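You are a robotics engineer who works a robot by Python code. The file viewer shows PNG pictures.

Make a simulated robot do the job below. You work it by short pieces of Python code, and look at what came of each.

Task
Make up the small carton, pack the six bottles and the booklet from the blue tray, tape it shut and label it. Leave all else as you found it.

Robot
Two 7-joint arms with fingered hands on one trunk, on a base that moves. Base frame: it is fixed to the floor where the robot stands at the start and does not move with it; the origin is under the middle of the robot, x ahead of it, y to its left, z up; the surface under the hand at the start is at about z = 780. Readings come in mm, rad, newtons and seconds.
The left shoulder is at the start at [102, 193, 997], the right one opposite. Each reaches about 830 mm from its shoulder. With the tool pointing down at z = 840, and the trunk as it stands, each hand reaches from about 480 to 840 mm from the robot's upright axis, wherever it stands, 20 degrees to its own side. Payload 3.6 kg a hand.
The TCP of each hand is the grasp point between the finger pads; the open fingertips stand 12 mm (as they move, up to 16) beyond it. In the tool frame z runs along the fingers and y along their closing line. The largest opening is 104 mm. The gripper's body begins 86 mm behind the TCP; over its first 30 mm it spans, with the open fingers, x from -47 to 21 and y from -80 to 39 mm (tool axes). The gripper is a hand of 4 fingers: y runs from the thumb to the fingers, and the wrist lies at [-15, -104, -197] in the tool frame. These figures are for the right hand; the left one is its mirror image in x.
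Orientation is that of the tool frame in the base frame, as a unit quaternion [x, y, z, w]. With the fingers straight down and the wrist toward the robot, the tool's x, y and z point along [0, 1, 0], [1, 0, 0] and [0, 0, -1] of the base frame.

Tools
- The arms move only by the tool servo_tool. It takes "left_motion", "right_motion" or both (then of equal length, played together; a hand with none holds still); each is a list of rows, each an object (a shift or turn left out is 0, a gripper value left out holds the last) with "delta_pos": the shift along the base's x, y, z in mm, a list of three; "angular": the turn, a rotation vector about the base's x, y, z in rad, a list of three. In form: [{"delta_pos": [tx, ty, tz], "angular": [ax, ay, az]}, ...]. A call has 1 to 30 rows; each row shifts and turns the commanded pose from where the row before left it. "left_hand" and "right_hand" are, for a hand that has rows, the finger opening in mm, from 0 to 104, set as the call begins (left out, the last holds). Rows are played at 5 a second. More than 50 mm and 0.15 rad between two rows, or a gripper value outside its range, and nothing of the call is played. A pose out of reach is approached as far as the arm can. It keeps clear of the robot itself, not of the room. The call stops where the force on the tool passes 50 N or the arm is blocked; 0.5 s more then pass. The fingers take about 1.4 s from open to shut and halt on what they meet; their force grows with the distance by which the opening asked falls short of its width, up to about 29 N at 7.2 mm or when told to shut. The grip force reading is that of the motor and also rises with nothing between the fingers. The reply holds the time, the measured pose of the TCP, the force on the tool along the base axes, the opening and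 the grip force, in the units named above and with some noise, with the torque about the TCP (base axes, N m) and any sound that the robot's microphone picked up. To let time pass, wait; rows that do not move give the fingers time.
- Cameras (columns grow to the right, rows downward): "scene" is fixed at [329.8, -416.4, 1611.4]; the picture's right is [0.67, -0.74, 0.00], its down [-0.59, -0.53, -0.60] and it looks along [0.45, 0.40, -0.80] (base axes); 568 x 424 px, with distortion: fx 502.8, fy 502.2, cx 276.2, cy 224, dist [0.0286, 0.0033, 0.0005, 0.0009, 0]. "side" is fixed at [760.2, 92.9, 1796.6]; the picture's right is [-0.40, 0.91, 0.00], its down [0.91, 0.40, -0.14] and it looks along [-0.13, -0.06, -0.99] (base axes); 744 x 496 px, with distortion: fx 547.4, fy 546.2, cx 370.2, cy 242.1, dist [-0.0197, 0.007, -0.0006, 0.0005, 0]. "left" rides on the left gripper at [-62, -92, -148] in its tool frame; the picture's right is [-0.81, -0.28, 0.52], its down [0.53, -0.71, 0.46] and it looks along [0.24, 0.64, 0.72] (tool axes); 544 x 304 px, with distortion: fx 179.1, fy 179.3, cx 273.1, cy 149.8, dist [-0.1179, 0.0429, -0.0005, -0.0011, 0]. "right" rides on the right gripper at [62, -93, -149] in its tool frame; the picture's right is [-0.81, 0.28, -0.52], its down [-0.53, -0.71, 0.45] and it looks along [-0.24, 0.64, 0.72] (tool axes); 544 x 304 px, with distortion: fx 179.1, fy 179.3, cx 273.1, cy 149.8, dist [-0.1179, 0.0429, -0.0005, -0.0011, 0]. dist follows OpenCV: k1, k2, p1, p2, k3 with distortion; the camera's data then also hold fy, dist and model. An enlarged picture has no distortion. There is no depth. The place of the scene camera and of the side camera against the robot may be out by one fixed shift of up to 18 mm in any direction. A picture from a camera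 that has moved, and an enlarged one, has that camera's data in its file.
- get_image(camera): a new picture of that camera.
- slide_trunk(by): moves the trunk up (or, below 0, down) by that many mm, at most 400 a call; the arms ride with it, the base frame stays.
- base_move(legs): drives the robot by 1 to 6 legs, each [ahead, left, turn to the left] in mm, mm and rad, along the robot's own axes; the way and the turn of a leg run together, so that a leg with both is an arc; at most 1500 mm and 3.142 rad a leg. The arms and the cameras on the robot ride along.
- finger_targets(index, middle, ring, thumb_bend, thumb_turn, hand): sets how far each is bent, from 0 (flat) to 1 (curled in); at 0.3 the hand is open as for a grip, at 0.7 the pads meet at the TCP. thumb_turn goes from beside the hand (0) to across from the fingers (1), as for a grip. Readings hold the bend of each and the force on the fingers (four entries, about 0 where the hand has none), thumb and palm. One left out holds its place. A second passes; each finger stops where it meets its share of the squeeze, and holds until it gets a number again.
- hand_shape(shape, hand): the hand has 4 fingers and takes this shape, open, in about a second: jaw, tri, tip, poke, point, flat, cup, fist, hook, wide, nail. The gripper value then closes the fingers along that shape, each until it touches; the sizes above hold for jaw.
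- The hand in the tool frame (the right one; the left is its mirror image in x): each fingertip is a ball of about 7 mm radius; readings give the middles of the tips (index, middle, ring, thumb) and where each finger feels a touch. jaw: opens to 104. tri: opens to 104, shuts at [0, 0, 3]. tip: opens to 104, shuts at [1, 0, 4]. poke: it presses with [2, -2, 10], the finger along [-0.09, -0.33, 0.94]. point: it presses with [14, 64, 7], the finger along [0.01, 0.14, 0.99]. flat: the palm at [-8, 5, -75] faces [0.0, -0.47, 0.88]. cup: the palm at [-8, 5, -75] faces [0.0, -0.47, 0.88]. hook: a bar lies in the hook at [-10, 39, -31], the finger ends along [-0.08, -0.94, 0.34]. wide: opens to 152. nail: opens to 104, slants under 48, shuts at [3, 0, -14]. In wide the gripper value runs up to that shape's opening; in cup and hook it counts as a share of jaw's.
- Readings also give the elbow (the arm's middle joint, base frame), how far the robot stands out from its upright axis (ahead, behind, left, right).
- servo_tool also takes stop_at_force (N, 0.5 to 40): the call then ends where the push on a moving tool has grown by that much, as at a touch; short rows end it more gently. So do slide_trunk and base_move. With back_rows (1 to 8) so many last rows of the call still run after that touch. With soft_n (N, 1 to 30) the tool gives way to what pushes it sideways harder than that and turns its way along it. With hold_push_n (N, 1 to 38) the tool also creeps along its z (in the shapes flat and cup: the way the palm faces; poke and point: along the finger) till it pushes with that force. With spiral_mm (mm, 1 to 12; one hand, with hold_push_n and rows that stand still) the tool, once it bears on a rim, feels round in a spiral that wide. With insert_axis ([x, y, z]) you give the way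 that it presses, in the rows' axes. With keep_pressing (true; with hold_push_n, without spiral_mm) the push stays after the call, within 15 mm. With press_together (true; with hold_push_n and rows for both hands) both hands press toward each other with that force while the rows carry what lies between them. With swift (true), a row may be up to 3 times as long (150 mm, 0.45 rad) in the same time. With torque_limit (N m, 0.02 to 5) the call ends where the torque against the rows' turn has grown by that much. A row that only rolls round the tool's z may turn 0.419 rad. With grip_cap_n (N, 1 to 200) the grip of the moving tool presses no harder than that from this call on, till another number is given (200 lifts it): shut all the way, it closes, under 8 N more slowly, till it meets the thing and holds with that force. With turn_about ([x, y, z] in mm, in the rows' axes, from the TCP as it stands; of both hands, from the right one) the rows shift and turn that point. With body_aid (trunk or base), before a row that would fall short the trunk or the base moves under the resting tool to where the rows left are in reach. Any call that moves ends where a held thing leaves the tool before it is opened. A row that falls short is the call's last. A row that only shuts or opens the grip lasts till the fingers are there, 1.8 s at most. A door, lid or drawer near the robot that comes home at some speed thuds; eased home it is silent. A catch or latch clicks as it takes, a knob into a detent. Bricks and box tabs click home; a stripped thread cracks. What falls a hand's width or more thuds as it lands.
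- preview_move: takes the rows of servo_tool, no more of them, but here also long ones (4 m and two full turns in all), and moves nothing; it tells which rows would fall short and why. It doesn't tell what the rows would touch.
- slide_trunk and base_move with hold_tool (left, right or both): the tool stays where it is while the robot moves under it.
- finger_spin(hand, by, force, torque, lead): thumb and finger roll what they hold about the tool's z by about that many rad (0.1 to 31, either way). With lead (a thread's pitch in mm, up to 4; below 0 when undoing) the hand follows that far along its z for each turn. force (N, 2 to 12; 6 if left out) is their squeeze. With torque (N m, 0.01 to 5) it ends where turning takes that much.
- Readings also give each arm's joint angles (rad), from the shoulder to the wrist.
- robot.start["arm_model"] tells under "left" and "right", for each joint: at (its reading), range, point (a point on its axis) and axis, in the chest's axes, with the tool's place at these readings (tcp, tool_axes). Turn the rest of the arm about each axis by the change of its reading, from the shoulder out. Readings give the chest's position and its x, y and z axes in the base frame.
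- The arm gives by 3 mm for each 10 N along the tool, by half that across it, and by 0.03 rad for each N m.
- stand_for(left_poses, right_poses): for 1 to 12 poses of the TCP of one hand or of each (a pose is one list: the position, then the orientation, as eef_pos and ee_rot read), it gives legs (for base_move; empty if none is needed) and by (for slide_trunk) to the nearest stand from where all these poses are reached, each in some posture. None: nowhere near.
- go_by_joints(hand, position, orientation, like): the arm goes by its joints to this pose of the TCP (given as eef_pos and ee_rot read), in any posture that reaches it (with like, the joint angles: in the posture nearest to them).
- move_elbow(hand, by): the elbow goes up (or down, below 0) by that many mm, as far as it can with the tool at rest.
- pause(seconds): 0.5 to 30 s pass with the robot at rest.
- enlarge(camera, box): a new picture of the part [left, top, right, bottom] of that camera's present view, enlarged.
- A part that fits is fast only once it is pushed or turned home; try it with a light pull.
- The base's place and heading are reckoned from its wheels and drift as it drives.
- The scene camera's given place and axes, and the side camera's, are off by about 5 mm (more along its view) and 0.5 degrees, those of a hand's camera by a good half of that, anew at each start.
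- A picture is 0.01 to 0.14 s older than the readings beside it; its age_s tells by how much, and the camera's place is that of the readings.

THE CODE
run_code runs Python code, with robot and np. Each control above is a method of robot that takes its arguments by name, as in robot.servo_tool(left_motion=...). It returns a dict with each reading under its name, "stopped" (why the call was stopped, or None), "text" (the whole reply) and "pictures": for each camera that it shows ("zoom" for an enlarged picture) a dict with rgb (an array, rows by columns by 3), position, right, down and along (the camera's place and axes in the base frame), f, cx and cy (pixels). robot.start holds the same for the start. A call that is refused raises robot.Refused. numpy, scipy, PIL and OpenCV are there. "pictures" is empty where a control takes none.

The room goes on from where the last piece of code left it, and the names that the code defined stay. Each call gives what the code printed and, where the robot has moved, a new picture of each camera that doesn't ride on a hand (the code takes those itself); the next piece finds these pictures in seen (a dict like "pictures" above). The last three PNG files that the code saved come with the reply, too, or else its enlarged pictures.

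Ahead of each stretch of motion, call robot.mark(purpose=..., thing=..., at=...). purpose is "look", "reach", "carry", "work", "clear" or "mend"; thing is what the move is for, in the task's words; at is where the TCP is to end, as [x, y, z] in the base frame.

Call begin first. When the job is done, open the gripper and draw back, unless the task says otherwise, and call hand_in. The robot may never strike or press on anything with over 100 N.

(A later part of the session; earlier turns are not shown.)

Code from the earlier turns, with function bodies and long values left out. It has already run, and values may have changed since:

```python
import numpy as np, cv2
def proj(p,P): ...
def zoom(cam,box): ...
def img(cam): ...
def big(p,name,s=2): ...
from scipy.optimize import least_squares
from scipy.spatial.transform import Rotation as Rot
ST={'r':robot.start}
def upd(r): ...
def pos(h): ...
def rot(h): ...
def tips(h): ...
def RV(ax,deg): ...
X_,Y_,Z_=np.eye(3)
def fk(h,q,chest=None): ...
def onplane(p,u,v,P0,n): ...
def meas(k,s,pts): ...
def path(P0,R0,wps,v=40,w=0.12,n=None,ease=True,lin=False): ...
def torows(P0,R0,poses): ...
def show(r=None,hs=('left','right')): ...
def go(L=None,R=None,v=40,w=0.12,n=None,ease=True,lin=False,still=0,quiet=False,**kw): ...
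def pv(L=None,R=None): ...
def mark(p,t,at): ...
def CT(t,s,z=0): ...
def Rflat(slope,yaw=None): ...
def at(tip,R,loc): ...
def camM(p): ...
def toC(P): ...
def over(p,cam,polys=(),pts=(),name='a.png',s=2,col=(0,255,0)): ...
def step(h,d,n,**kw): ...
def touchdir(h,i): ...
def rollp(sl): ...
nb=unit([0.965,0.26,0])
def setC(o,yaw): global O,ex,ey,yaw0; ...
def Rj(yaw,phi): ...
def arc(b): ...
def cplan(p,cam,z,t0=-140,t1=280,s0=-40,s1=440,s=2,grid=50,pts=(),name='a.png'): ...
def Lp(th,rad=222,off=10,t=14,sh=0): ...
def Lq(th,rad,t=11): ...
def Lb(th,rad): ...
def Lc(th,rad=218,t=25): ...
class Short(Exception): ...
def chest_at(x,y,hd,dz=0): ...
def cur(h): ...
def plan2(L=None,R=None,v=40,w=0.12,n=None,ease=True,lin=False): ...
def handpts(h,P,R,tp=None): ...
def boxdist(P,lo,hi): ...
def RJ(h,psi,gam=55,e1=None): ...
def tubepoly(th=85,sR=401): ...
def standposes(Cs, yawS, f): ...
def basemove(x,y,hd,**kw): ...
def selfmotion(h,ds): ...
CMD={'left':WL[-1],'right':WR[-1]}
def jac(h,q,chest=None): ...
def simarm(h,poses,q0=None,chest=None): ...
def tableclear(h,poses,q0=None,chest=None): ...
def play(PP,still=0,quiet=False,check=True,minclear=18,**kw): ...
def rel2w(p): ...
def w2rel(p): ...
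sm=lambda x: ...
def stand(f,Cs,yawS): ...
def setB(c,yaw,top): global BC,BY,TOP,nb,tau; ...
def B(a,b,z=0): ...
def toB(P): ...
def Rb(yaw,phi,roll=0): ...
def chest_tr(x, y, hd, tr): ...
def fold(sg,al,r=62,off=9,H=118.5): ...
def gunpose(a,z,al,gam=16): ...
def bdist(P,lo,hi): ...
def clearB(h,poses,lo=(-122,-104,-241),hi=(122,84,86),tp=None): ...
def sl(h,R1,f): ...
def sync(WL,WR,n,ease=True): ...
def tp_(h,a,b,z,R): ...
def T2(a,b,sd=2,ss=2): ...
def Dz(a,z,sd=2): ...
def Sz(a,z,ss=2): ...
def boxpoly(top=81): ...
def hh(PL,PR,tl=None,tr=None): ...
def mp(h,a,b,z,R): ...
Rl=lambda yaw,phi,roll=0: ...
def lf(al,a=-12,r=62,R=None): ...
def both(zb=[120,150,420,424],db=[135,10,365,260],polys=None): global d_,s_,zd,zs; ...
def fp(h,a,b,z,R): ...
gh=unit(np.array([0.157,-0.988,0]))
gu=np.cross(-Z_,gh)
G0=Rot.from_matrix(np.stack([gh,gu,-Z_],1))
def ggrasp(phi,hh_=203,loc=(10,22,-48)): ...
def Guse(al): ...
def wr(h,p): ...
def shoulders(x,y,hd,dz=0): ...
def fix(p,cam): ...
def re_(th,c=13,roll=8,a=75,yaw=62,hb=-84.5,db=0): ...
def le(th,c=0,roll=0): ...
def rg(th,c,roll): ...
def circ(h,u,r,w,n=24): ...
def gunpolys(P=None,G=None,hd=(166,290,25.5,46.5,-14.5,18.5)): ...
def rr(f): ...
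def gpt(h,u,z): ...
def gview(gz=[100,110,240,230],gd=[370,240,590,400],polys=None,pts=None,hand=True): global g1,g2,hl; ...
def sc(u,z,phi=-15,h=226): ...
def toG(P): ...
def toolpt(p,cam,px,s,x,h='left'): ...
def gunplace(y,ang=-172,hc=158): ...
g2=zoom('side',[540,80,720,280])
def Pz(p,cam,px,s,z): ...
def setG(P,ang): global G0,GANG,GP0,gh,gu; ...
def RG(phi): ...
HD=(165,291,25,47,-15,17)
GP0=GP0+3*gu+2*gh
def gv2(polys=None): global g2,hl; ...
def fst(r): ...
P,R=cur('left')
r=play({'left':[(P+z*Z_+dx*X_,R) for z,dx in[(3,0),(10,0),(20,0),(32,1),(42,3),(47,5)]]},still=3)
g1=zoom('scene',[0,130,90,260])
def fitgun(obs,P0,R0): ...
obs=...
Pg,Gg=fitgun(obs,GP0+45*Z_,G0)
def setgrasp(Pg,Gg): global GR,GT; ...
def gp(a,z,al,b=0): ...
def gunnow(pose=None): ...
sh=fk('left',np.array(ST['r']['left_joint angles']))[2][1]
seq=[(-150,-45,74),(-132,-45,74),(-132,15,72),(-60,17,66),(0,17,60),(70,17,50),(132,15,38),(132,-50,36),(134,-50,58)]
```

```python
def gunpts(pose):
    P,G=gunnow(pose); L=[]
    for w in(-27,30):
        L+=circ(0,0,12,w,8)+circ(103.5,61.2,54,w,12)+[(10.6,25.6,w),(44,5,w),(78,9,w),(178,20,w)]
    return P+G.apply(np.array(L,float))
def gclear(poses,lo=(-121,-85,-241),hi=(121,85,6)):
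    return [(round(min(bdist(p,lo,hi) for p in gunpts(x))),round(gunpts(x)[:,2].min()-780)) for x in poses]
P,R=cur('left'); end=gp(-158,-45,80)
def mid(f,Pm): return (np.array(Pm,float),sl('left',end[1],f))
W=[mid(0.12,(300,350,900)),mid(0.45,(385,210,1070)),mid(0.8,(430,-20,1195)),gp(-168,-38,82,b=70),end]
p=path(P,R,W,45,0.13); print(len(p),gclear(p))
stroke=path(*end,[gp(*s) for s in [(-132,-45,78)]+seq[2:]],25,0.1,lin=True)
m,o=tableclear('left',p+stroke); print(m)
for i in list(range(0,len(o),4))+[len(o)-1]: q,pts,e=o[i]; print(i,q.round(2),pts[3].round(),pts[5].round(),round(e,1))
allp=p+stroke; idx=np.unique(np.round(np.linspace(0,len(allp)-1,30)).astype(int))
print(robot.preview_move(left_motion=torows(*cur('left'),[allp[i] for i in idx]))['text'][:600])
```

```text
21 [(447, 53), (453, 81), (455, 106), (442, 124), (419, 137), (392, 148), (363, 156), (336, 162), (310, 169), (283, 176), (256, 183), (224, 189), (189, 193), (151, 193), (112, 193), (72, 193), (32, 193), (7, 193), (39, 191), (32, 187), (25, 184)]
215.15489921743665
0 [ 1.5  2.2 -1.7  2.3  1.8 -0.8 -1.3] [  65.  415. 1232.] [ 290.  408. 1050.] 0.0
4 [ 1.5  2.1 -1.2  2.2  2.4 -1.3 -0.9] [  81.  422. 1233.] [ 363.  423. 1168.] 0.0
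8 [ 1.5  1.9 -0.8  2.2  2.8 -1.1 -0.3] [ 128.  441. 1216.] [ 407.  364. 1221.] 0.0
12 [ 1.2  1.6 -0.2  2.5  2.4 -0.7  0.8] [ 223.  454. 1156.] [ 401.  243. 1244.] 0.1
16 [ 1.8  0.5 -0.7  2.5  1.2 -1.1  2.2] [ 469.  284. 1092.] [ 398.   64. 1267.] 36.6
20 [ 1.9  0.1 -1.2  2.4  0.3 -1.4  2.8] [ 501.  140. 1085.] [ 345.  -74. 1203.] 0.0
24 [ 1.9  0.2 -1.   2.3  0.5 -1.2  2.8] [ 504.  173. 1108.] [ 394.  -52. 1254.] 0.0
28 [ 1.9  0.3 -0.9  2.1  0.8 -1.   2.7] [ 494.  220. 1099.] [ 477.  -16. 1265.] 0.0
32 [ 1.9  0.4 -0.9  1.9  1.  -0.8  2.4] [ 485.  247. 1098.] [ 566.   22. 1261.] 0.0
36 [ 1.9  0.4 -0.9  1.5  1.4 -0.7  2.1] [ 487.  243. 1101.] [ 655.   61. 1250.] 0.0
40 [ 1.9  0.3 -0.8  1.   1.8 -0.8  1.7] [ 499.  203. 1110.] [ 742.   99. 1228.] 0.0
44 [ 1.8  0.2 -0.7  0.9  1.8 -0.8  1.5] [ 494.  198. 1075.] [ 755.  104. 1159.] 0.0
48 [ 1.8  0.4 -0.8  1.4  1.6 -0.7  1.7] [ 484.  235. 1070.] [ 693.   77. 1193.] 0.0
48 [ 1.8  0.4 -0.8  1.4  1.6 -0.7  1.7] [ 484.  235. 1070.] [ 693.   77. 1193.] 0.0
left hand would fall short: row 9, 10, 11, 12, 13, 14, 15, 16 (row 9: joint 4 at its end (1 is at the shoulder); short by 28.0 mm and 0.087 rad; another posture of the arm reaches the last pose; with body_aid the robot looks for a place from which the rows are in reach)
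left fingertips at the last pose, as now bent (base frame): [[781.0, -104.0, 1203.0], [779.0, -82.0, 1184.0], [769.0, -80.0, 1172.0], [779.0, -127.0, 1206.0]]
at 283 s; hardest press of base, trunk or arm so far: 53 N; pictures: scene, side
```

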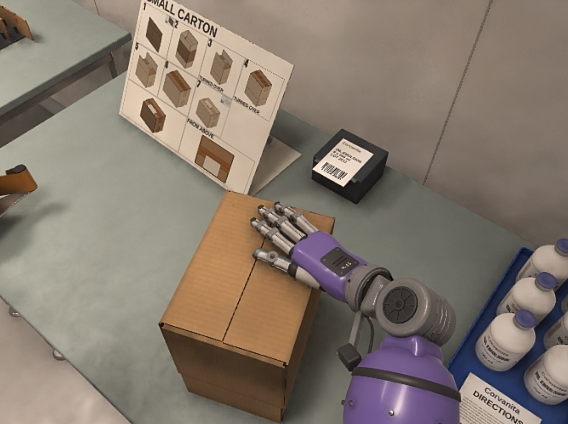

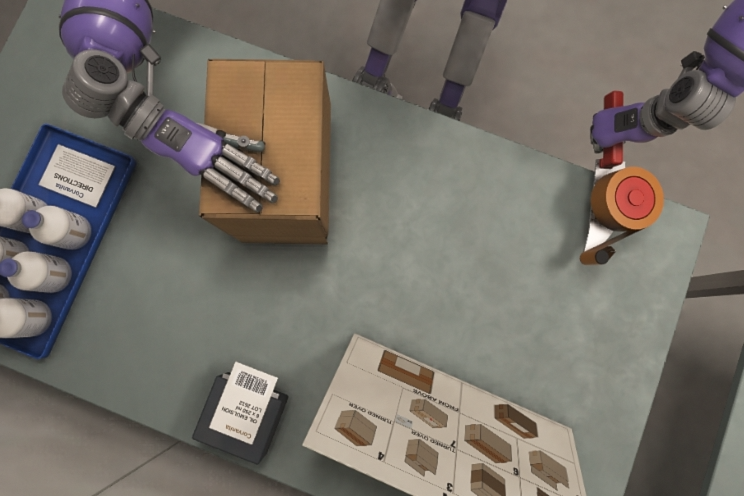

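```python
WL_=np.array([15,-104,-197.])
def midw(f,Wp): R=sl('left',end[1],f); return at(np.array(Wp,float),R,WL_)
end=gp(-156,-45,78)
W=[midw(0.12,(340,410,1130)),midw(0.42,(450,330,1240)),midw(0.75,(462,150,1300)),gp(-140,50,76,b=45),gp(-158,5,78,b=5),end]
p=path(*cur('left'),W,45,0.13); print(len(p),gclear(p))
stroke=path(*end,[gp(*s) for s in [(-132,-45,76)]+seq[2:]],25,0.1,lin=True)
m,o=tableclear('left',p+stroke); print(m)
for i in list(range(0,len(o),3))+[len(o)-1]: q,pts,e=o[i]; print(i,[float(round(a,2)) for a in q],pts[3].round(),pts[5].round(),round(e,1))
allp=p+stroke; idx=np.unique(np.round(np.linspace(0,len(allp)-1,30)).astype(int))
print(robot.preview_move(left_motion=torows(*cur('left'),[allp[i] for i in idx]))['text'][:600])
```

```text
24 [(443, 53), (442, 82), (439, 109), (429, 131), (406, 147), (379, 159), (349, 168), (319, 177), (291, 185), (266, 194), (243, 203), (218, 212), (192, 221), (166, 230), (133, 239), (97, 247), (64, 254), (35, 263), (25, 272), (32, 279), (35, 275), (26, 245), (25, 204), (23, 184)]
214.4965809136595
0 [1.48, 2.18, -1.66, 2.31, 1.82, -0.8, -1.3] [  68.  416. 1232.] [ 292.  405. 1049.] 0.0
3 [1.53, 2.14, -1.25, 2.25, 2.22, -1.19, -1.04] [  77.  421. 1231.] [ 354.  410. 1148.] 0.0
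6 [1.5, 1.92, -0.91, 2.19, 2.45, -1.3, -0.54] [ 134.  444. 1208.] [ 415.  376. 1206.] 0.0
9 [1.49, 1.61, -0.63, 2.18, 2.47, -1.24, 0.06] [ 211.  455. 1164.] [ 454.  321. 1246.] 0.0
12 [1.68, 1.24, -0.59, 2.19, 2.24, -1.11, 0.74] [ 312.  432. 1121.] [ 473.  250. 1279.] 0.0
15 [1.95, 0.96, -0.8, 2.26, 1.82, -0.86, 1.47] [ 391.  386. 1139.] [ 464.  156. 1299.] 0.1
18 [2.19, 0.63, -0.98, 2.38, 1.06, -0.92, 2.57] [ 458.  305. 1189.] [ 400.   48. 1308.] 0.2
21 [2.0, 0.09, -1.02, 2.36, 0.5, -1.38, 2.83] [ 507.  144. 1134.] [ 351.  -62. 1265.] 0.0
24 [1.85, 0.15, -1.17, 2.39, 0.31, -1.28, 2.84] [ 500.  162. 1084.] [ 367.  -65. 1204.] 0.0
27 [1.95, 0.19, -1.02, 2.29, 0.54, -1.22, 2.83] [ 504.  177. 1117.] [ 397.  -51. 1258.] 0.0
30 [1.91, 0.31, -0.95, 2.16, 0.7, -1.03, 2.72] [ 496.  215. 1108.] [ 458.  -25. 1265.] 0.0
33 [1.88, 0.4, -0.93, 1.98, 0.89, -0.85, 2.57] [ 488.  242. 1103.] [ 525.    4. 1263.] 0.0
36 [1.89, 0.44, -0.93, 1.76, 1.15, -0.71, 2.36] [ 484.  254. 1105.] [ 591.   33. 1258.] 0.0
39 [1.9, 0.42, -0.91, 1.49, 1.46, -0.68, 2.06] [ 487.  247. 1107.] [ 657.   62. 1250.] 0.0
42 [1.9, 0.32, -0.83, 1.13, 1.71, -0.77, 1.77] [ 495.  219. 1108.] [ 722.   90. 1233.] 0.0
45 [1.88, 0.23, -0.77, 0.86, 1.83, -0.84, 1.56] [ 500.  194. 1101.] [ 760.  107. 1191.] 0.0
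48 [1.78, 0.3, -0.8, 1.08, 1.76, -0.74, 1.56] [ 490.  214. 1073.] [ 737.   96. 1169.] 0.0
51 [1.79, 0.39, -0.88, 1.35, 1.58, -0.63, 1.66] [ 484.  239. 1075.] [ 693.   77. 1193.] 0.0
51 [1.79, 0.39, -0.88, 1.35, 1.58, -0.63, 1.66] [ 484.  239. 1075.] [ 693.   77. 1193.] 0.0
left hand would fall short: row 13, 14 (row 13: the arm would meet the robot's body; short by 67.0 mm and 0.07 rad; another posture of the arm reaches the last pose; with body_aid the robot looks for a place from which the rows are in reach)
left fingertips at the last pose, as now bent (base frame): [[781.0, -104.0, 1203.0], [779.0, -82.0, 1184.0], [769.0, -80.0, 1172.0], [779.0, -127.0, 1206.0]]
at 283 s; hardest press of base, trunk or arm so far: 53 N; pictures: scene, side
```

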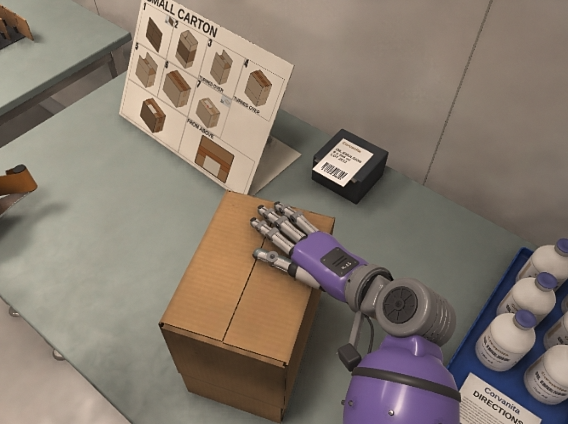

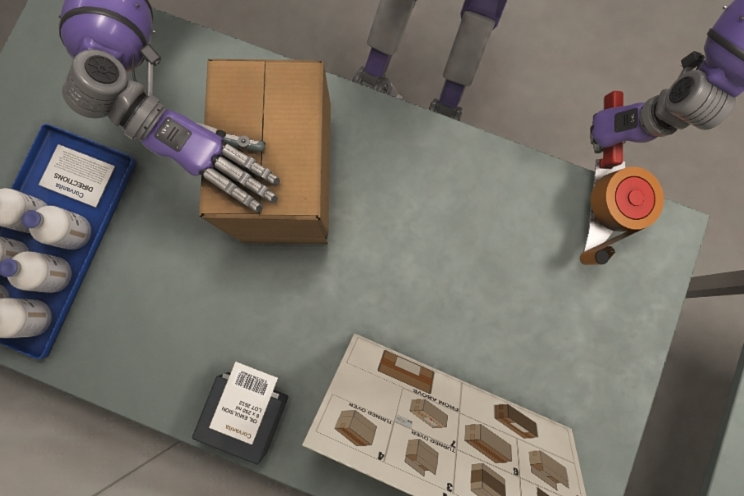

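```python
end=gp(-147,-45,75)
W=[midw(0.12,(340,410,1130)),midw(0.42,(450,330,1240)),midw(0.75,(468,150,1300)),gp(-128,45,70,b=40),gp(-146,10,72,b=4),end]
p=path(*cur('left'),W,45,0.13); print(len(p),gclear(p)[-8:])
stroke=path(*end,[gp(*s) for s in [(-132,-45,76)]+seq[2:]],25,0.1,lin=True)
t=robot.preview_move(left_motion=torows(*cur('left'),p+stroke[:6]))['text']; print(t[:400])
if 'every row is in reach' in t:
    r=play({'left':p[:-2]},still=2); fst(r); REST=p[-2:]
    def gv3(zb=[90,190,330,424],db=[170,0,400,170]):
        global g1,g2
        g1=zoom('scene',zb); g2=zoom('side',db); pl=gunpolys(*gunnow(),HD)
        over(g1,'scene',pl,name='g1.png',s=2); over(g2,'side',pl,name='g2.png',s=1.6)
    gv3()
```

```text
24 [(60, 251), (31, 258), (19, 266), (25, 272), (27, 273), (14, 245), (15, 204), (14, 184)]
every row is in reach
left fingertips at the last pose, as now bent (base frame): [[543.0, -207.0, 1277.0], [544.0, -184.0, 1260.0], [536.0, -182.0, 1246.0], [541.0, -230.0, 1279.0]]
t 288.4 stopped: None
l pos [ 478.4 -256.1 1272.8] F [ 0.1  0.2 -3.1] T [-0.16, -0.23, 0.0] gap 14.9 grip 36.6 ff [10.4, 15.1, 11.5, 0.1, 22.2, 13.9]
   left_mean force [-0.2, -0.2, -4.46]
   left_touch [[-7.7, 21.0, -51.2], [7.8, -3.9, -42.8], [30.8, 21.8, -50.2], [-5.5, -13.8, -70.9]]
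   right_mean force [0.83, -0.74, 15.09]
   right_touch [[11.3, 93.8, -20.5], [-10.9, 104.1, -14.8], [-32.5, 95.1, -19.5], [35.5, 33.6, -49.3]]
   left off by [-1.4 -3.7  0.1] 0.8 deg
288.4 [[-5.9, -12.7, -24.2], [8.9, -6.6, -45.9], [23.5, -9.4, -48.8], [4.6, 2.4, -0.6]] [0.84, 0.92, 0.92, 0.78, 1.0] [10.4, 15.1, 11.5, 0.1, 22.2, 13.9] 36.6 [[-7.7, 21.0, -51.2], [7.8, -3.9, -42.8], [30.8, 21.8, -50.2], [-5.5, -13.8, -70.9]] [-0.2, -0.2, -4.46] [-0.16, -0.23, 0.0]
at 288 s; hardest press of base, trunk or arm so far: 53 N; pictures: scene, side, g1.png, g2.png
```

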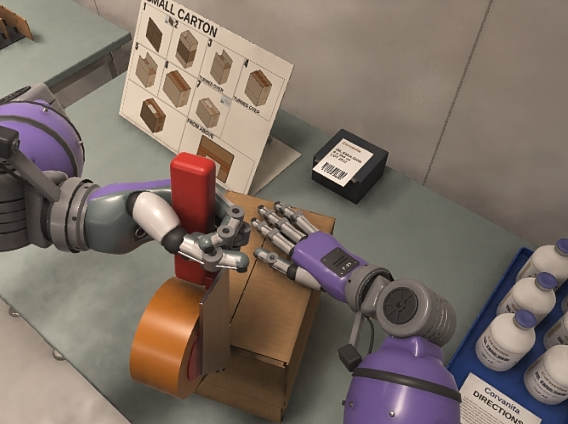

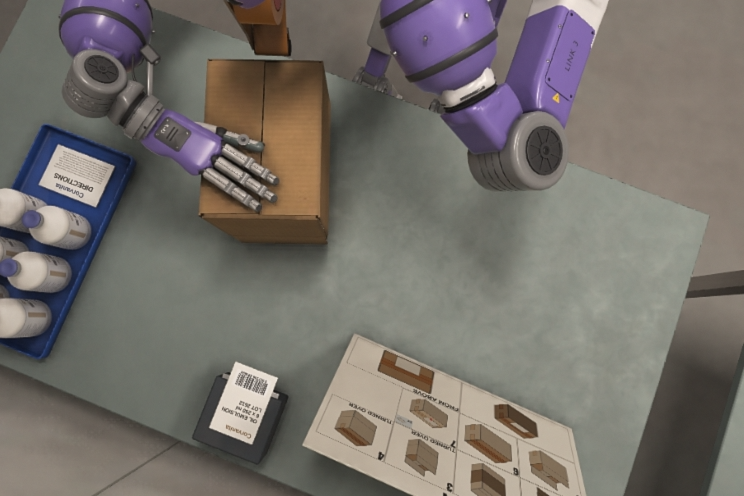

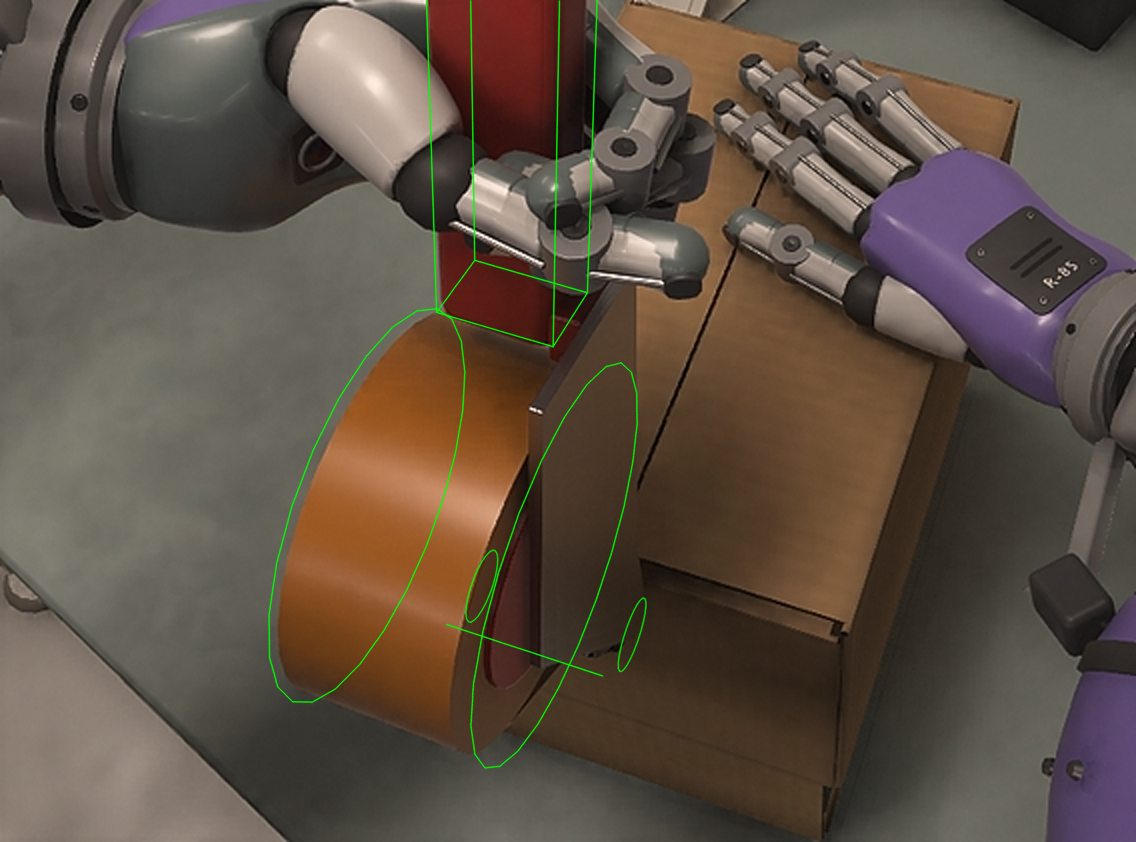

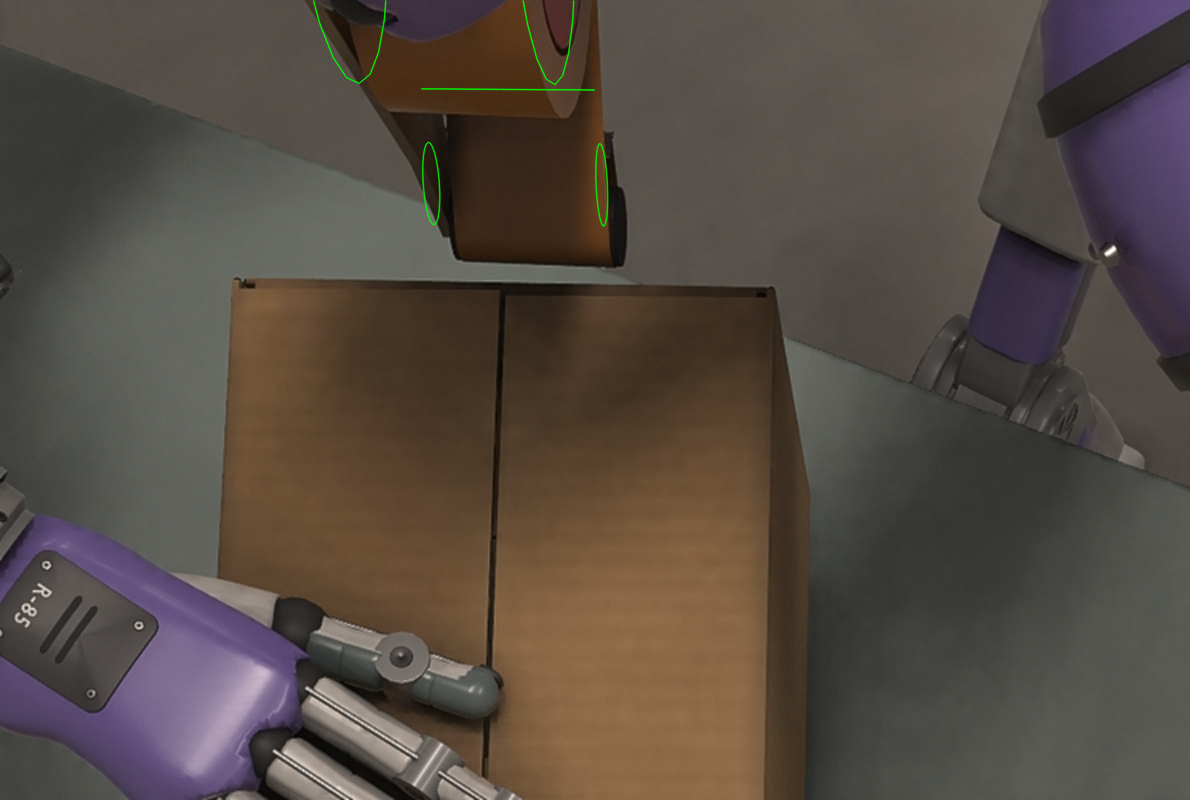

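```python
g1=zoom('scene',[110,140,300,424]); g2=zoom('side',[200,0,330,90]); hr=img('right')
big(g1,'g1.png',2.2); big(g2,'g2.png',1.6); big(hr,'hr.png',2.5)
```

```text
at 288 s; hardest press of base, trunk or arm so far: 53 N; pictures: g1.png, g2.png, hr.png
```

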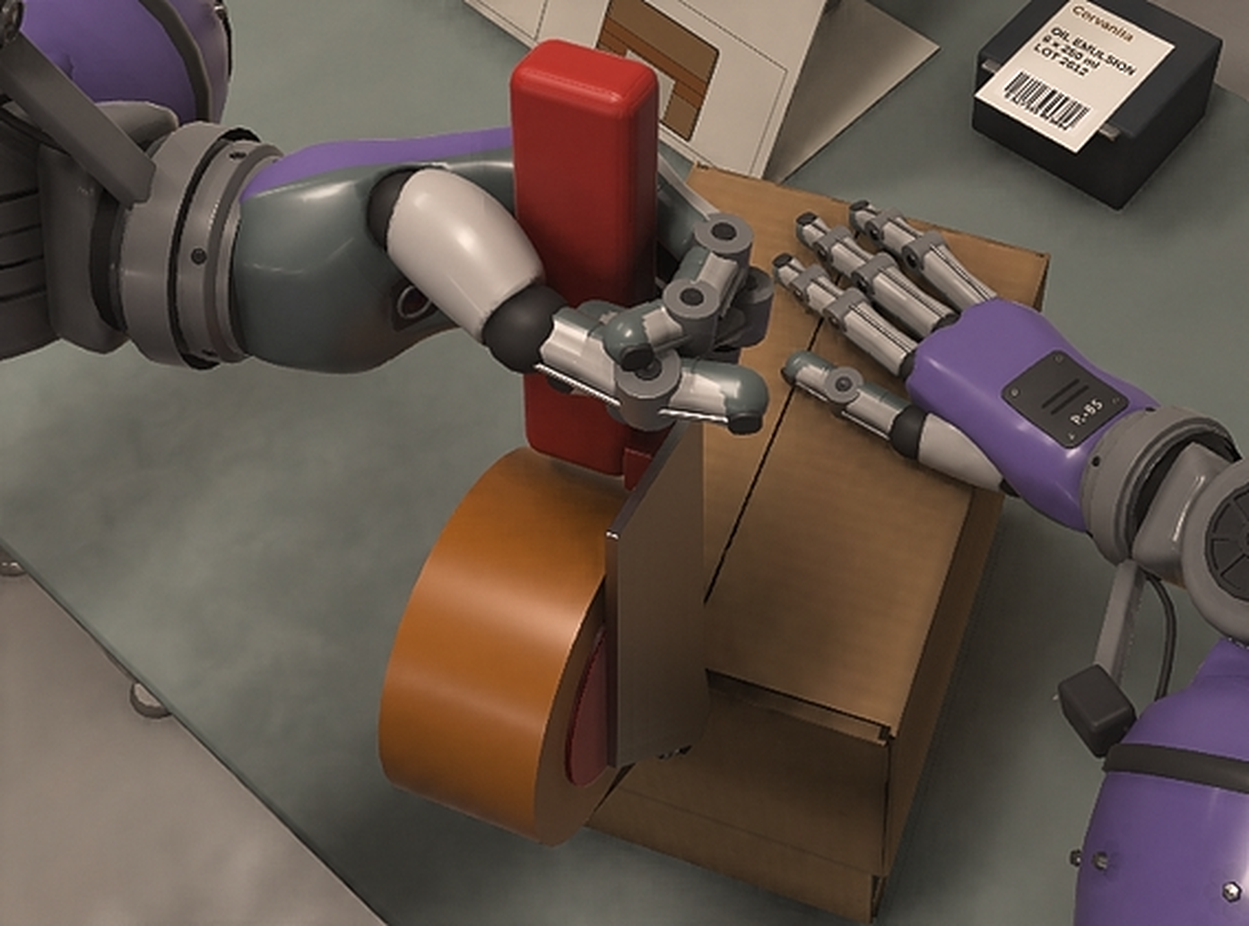

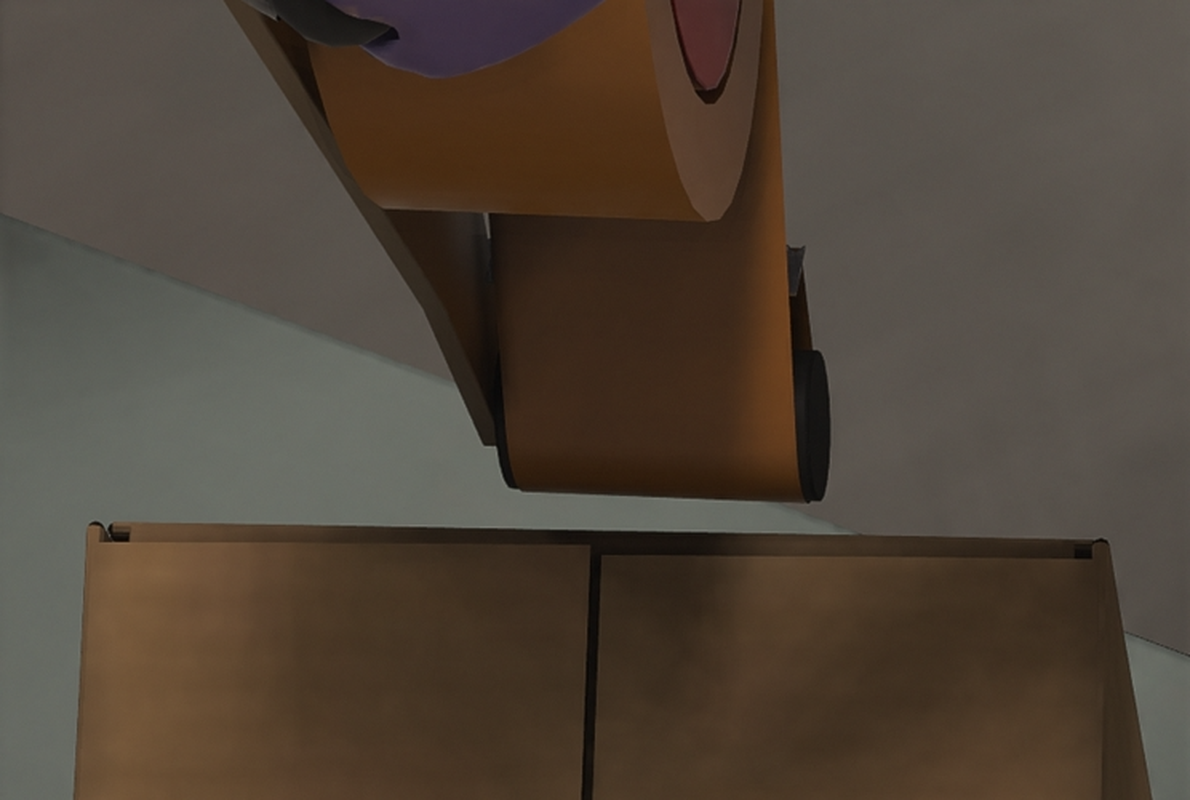

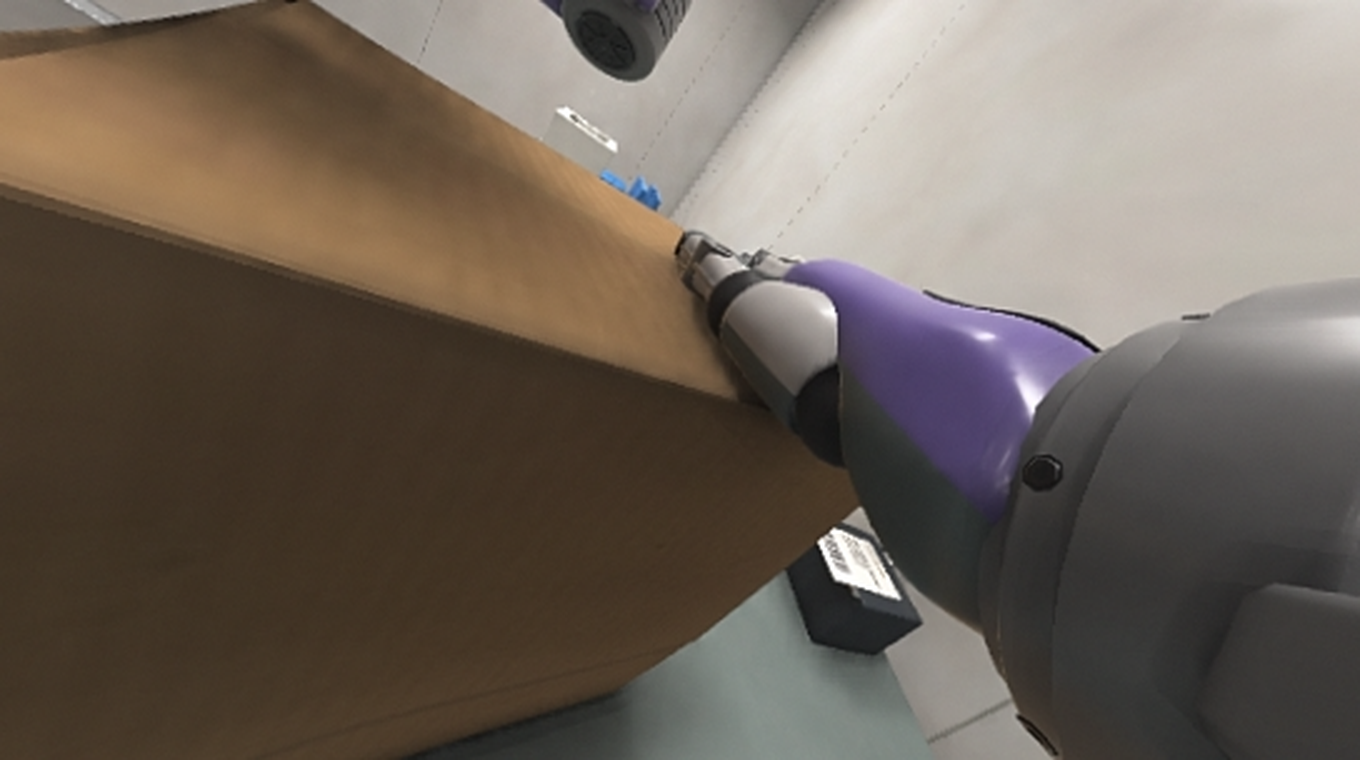

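```python
CURV={'rollL':circ(103.5,61.2,53,-25,96),'rollR':circ(103.5,61.2,53,25,96),'rolL':circ(0,0,12,-26.5,48),'rolR':circ(0,0,12,26.5,48)}
def fitgun2(obs,P0,R0,prior=0.02):
    qs={id(o[0]):fix(o[0],o[1]) for o in obs}
    def f(x):
        R=Rot.from_rotvec(x[3:])*R0; P=P0+x[:3]; e=[]
        for p,cam,s,px,loc in obs:
            q=qs[id(p)]; t=(np.array(px)+.5)/s-.5
            if isinstance(loc,str):
                X=P+R.apply(np.array(CURV[loc])); u=proj(q,X); a=u[:-1]; d=u[1:]-a
                k=np.clip(((t-a)*d).sum(1)/(d*d).sum(1),0,1); D=np.linalg.norm(a+k[:,None]*d-t,axis=1); i=D.argmin()
                e.append(D[i]*((X[i]-q['position'])@q['along'])/q['f'])
            else:
                X=P+R.apply(np.array(loc,float)); e+=list((proj(q,X)[0]-t)*((X-q['position'])@q['along'])/q['f'])
        return np.r_[e,prior*x[:3],prior*200*x[3:]]
    s=least_squares(f,np.zeros(6),x_scale=[1,1,1,.005,.005,.005]); print('res mm',np.round(s.fun[:-6],1))
    return P0+s.x[:3],Rot.from_rotvec(s.x[3:])*R0
def gstate(Pg,Gg):
    h,u,w=Gg.as_matrix().T
    print('roller B',toB(Pg).round(1),'alpha',round(np.degrees(np.arctan2(h[2],h@tau)),1),'axis yaw',round(np.degrees(np.arcsin(w@tau)),1),'axis tilt',round(np.degrees(np.arcsin(w[2])),1))
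D=lambda px,l:(g2,'side',1.6,px,l); S=lambda px,l:(g1,'scene',2.2,px,l)
obs=[D((815,425),(0,0,-26.5)),S((585,68),(291,36,0)),D((515,490),'rolR'),D((497,430),'rolR'),D((815,350),'rolL'),D((817,501),'rolL')]
obs+=[D(p,'rollL') for p in[(710,221),(660,100),(755,100)]]+[S(p,'rollL') for p in[(380,740),(420,590),(480,480)]]+[D(p,'rollR') for p in[(385,208),(330,125)]]+[S(p,'rollR') for p in[(535,810),(550,845),(560,670),(595,590)]]
P0,R0=gunnow(); gstate(P0,R0)
Pg,Gg=fitgun2(obs,P0+12*tau+7*nb,R0); gstate(Pg,Gg); setgrasp(Pg,Gg)
pl=gunpolys(Pg,Gg,HD)+boxpoly()[:1]
over(g1,'scene',pl,tips('left'),name='g1.png',s=2.2); over(g2,'side',pl,name='g2.png',s=1.6)
print('seam near',toB(Pz(g2,'side',(596,552),1.6,1025.5)).round(1),'wall',toB(Pz(g2,'side',(596,531),1.6,1022)).round(1))
```

```text
roller B [-144.3    3.2   15.7] alpha 72.5 axis yaw -0.0 axis tilt 0.0
res mm [ 1.  -0.1 -0.5  0.3  0.9  1.2  0.3  0.6  0.5  0.5  0.4  1.2  2.5  0.7  0.9  1.7  0.6  0.4  1.8  1.4]
roller B [-137.3    8.3    4.3] alpha 73.8 axis yaw -1.8 axis tilt -0.1
roller in tool [241.3  33.3 -70.2] axes [[-0.999, 0.02, -0.032], [-0.032, -0.905, 0.425], [-0.021, 0.426, 0.905]]
seam near [-113.6   -2.1    4.5] wall [-119.    -2.9    1. ]
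at 288 s; hardest press of base, trunk or arm so far: 53 N; pictures: g1.png, g2.png
```

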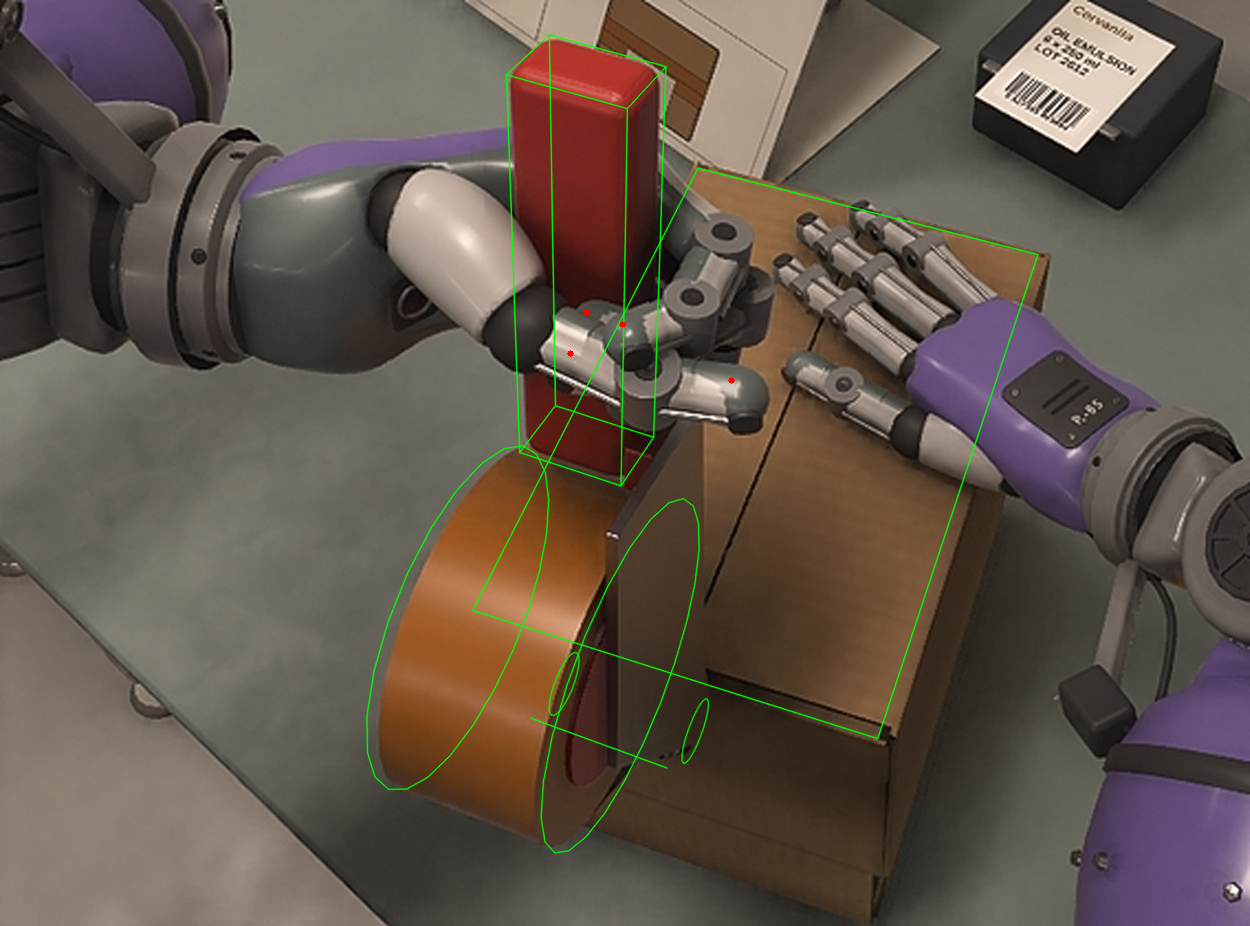

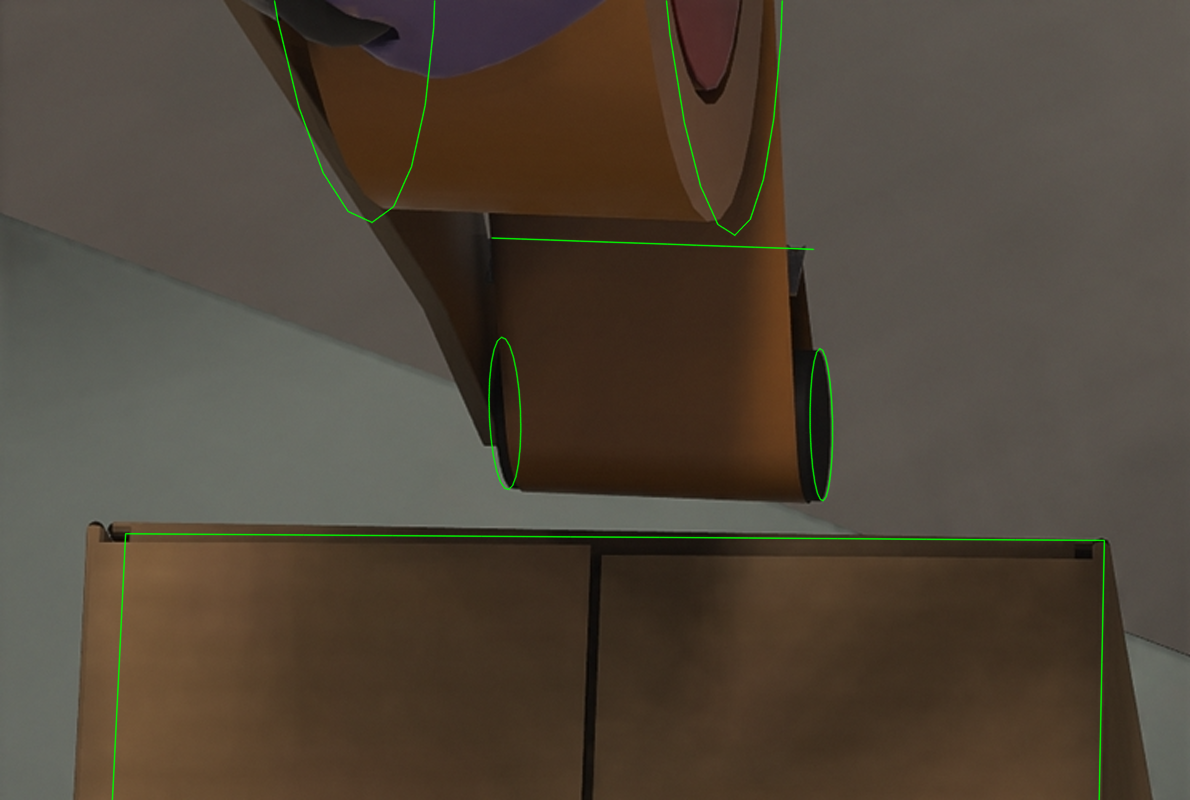

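```python
c=B(0,-1.2); setB(c[:2],24.0,1021)
F0=np.array(ST['r']['left_mean force']); print(F0)
def FB(h,r=None,sub=True):
    r=r or ST['r']; F=np.array(r.get(h+'_mean force',r[h+'_contact_force']),float)
    if h=='left' and sub: F=F+[0,0,4.2]
    return np.array([F@tau,F@nb,F[2]]).round(1)
W=[gp(-141,-10,75,b=3),gp(-141,-56,77),gp(-138,-57,77)]
p=path(*cur('left'),W,14,0.05); print(gclear(p))
mark('reach','tape gun: roller to the near short wall',gp(-132,-57,77)[0])
r=play({'left':p},still=2); print(FB('left'),FB('right')); gstate(*gunnow())
mark('work','tape: stick the end to the near short wall',gp(-130,-57,77)[0])
r=step('left',12*tau,8,stop_at_force=3); CMD.pop('left',None)
r=upd(robot.pause(seconds=0.5)); print(FB('left'),FB('right'),r['left_wrist_torque'],r['left_finger forces']); gstate(*gunnow())
gv3([110,160,330,424],[190,0,340,110])
```

```text
[-0.2 -0.2 -4.5]
[(6, 230), (8, 221), (9, 210), (10, 198), (10, 187), (9, 175), (5, 172)]
t 290.7 stopped: None
l pos [ 471.1 -272.4 1213.2] F [-0.1  0.2 -4.7] T [-0.15, -0.13, 0.0] gap 15.3 grip 36.2 ff [10.7, 15.7, 11.0, 0.0, 21.0, 13.5]
   left_mean force [-0.02, -0.23, -3.99]
   left_touch [[-7.9, 20.8, -50.5], [7.0, -5.1, -42.1], [30.8, 19.8, -50.0], [-5.5, -14.2, -71.1]]
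   right_mean force [0.32, -0.92, 14.39]
   right_touch [[12.7, 93.9, -20.5], [-11.2, 103.7, -14.9], [-32.9, 96.1, -20.2], None]
[-0.1 -0.2  0.2] [-0.1 -1.  14.4]
roller B [-138.4   -2.5  -55.2] alpha 77.0 axis yaw -0.2 axis tilt 0.1
t 292.8 stopped: None
l pos [ 482.2 -266.3 1212.4] F [-1.9 -0.6 -3.8] T [-0.37, 0.23, 0.08] gap 15.5 grip 36.1 ff [13.5, 17.6, 9.0, 0.0, 19.5, 14.0]
r pos [ 642.9 -193.   969.3] F [ 0.5 -1.9 15.6] T [1.25, -0.22, -0.04] gap 0.2 grip 0.1 ff [6.9, 6.7, 2.2, 0.1, 0.1, 0.1]
   left_touch [[-8.2, 20.5, -51.3], [8.1, -5.0, -43.2], [30.5, 20.0, -50.2], [-5.1, -14.1, -70.1]]
   right_touch [[12.3, 94.1, -20.1], [-11.3, 103.3, -15.3], [-33.1, 94.9, -19.8], None]
[-2.1 -0.2 -0.2] [-0.  -1.1 16.4] [-0.36, 0.26, 0.05] [13.6, 17.7, 9.0, 0.1, 19.5, 13.9]
roller B [-127.4   -0.8  -55.9] alpha 76.7 axis yaw 0.1 axis tilt 0.1
at 293 s; hardest press of base, trunk or arm so far: 53 N; pictures: scene, side, g1.png, g2.png
```

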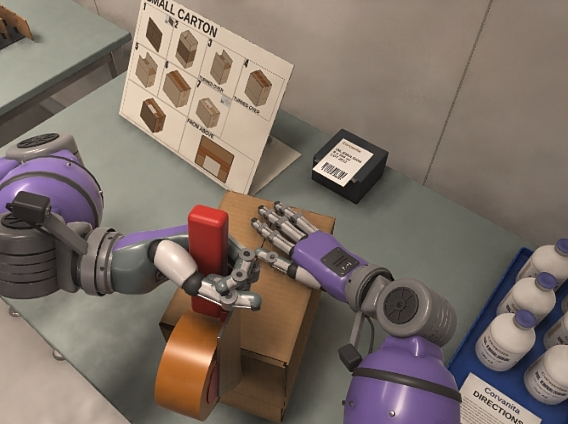

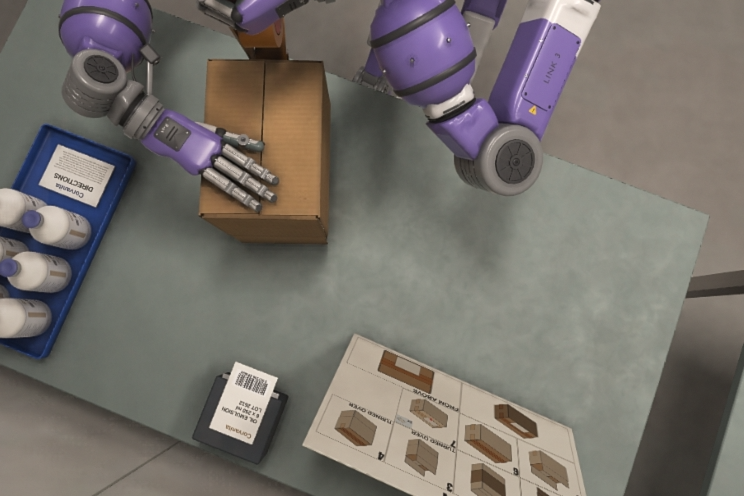

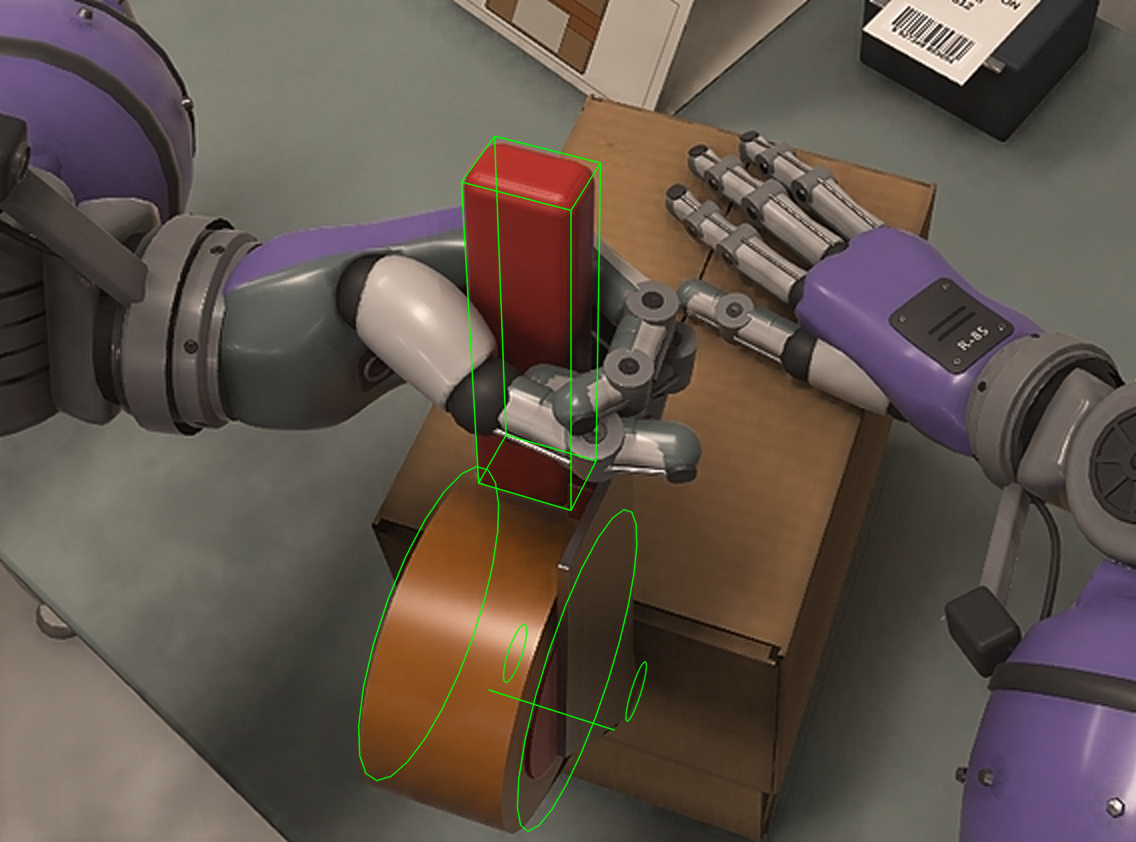

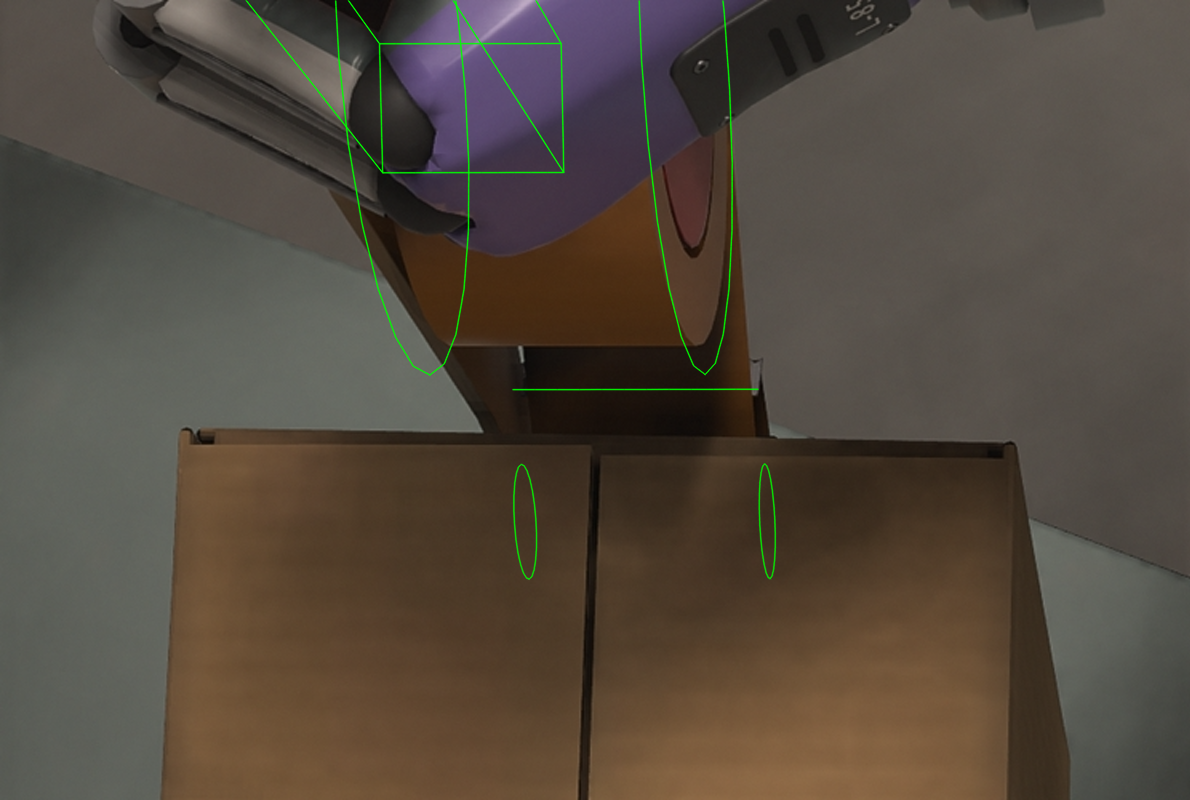

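```python
def rep(r=None):
    r=r or ST['r']; T=np.array(r['left_wrist_torque']); print('L',FB('left',r),'T_nb',round(T@nb,2),'ff',r['left_finger forces'],'| R',FB('right',r),end=' | '); gstate(*gunnow())
    for k in r:
        if 'sound' in k or 'heard' in k: print('   ',k,r[k])
def mv(d,n,still=2,**kw):
    r=upd(robot.servo_tool(left_motion=[{'delta_pos':[float(a)/n for a in d]}]*n+[{'delta_pos':[0,0,0]}]*still,**kw)); 
    if r['stopped']: print('STOPPED',r['stopped'])
    rep(r); return r
r=mv(6*tau,2,3)
mark('work','tape: draw it up the near short wall',gp(-132,16,72)[0])
r=mv(18*Z_,4,3)
gv3([110,160,330,424],[190,0,340,110])
```

```text
L [-3.5  0.1  1. ] T_nb 0.51 ff [14.1, 20.1, 8.4, 0.0, 19.1, 14.7] | R [ 0.6 -1.1 13.4] | roller B [-124.9   -1.   -56. ] alpha 76.3 axis yaw -0.0 axis tilt -0.0
L [-2.9  0.1  0.1] T_nb 0.64 ff [16.6, 17.1, 12.9, 0.1, 18.3, 15.1] | R [ 0.4 -0.9 14.5] | roller B [-124.9   -1.6  -38.8] alpha 76.1 axis yaw 0.2 axis tilt -0.0
at 297 s; hardest press of base, trunk or arm so far: 53 N; pictures: scene, side, g1.png, g2.png
```

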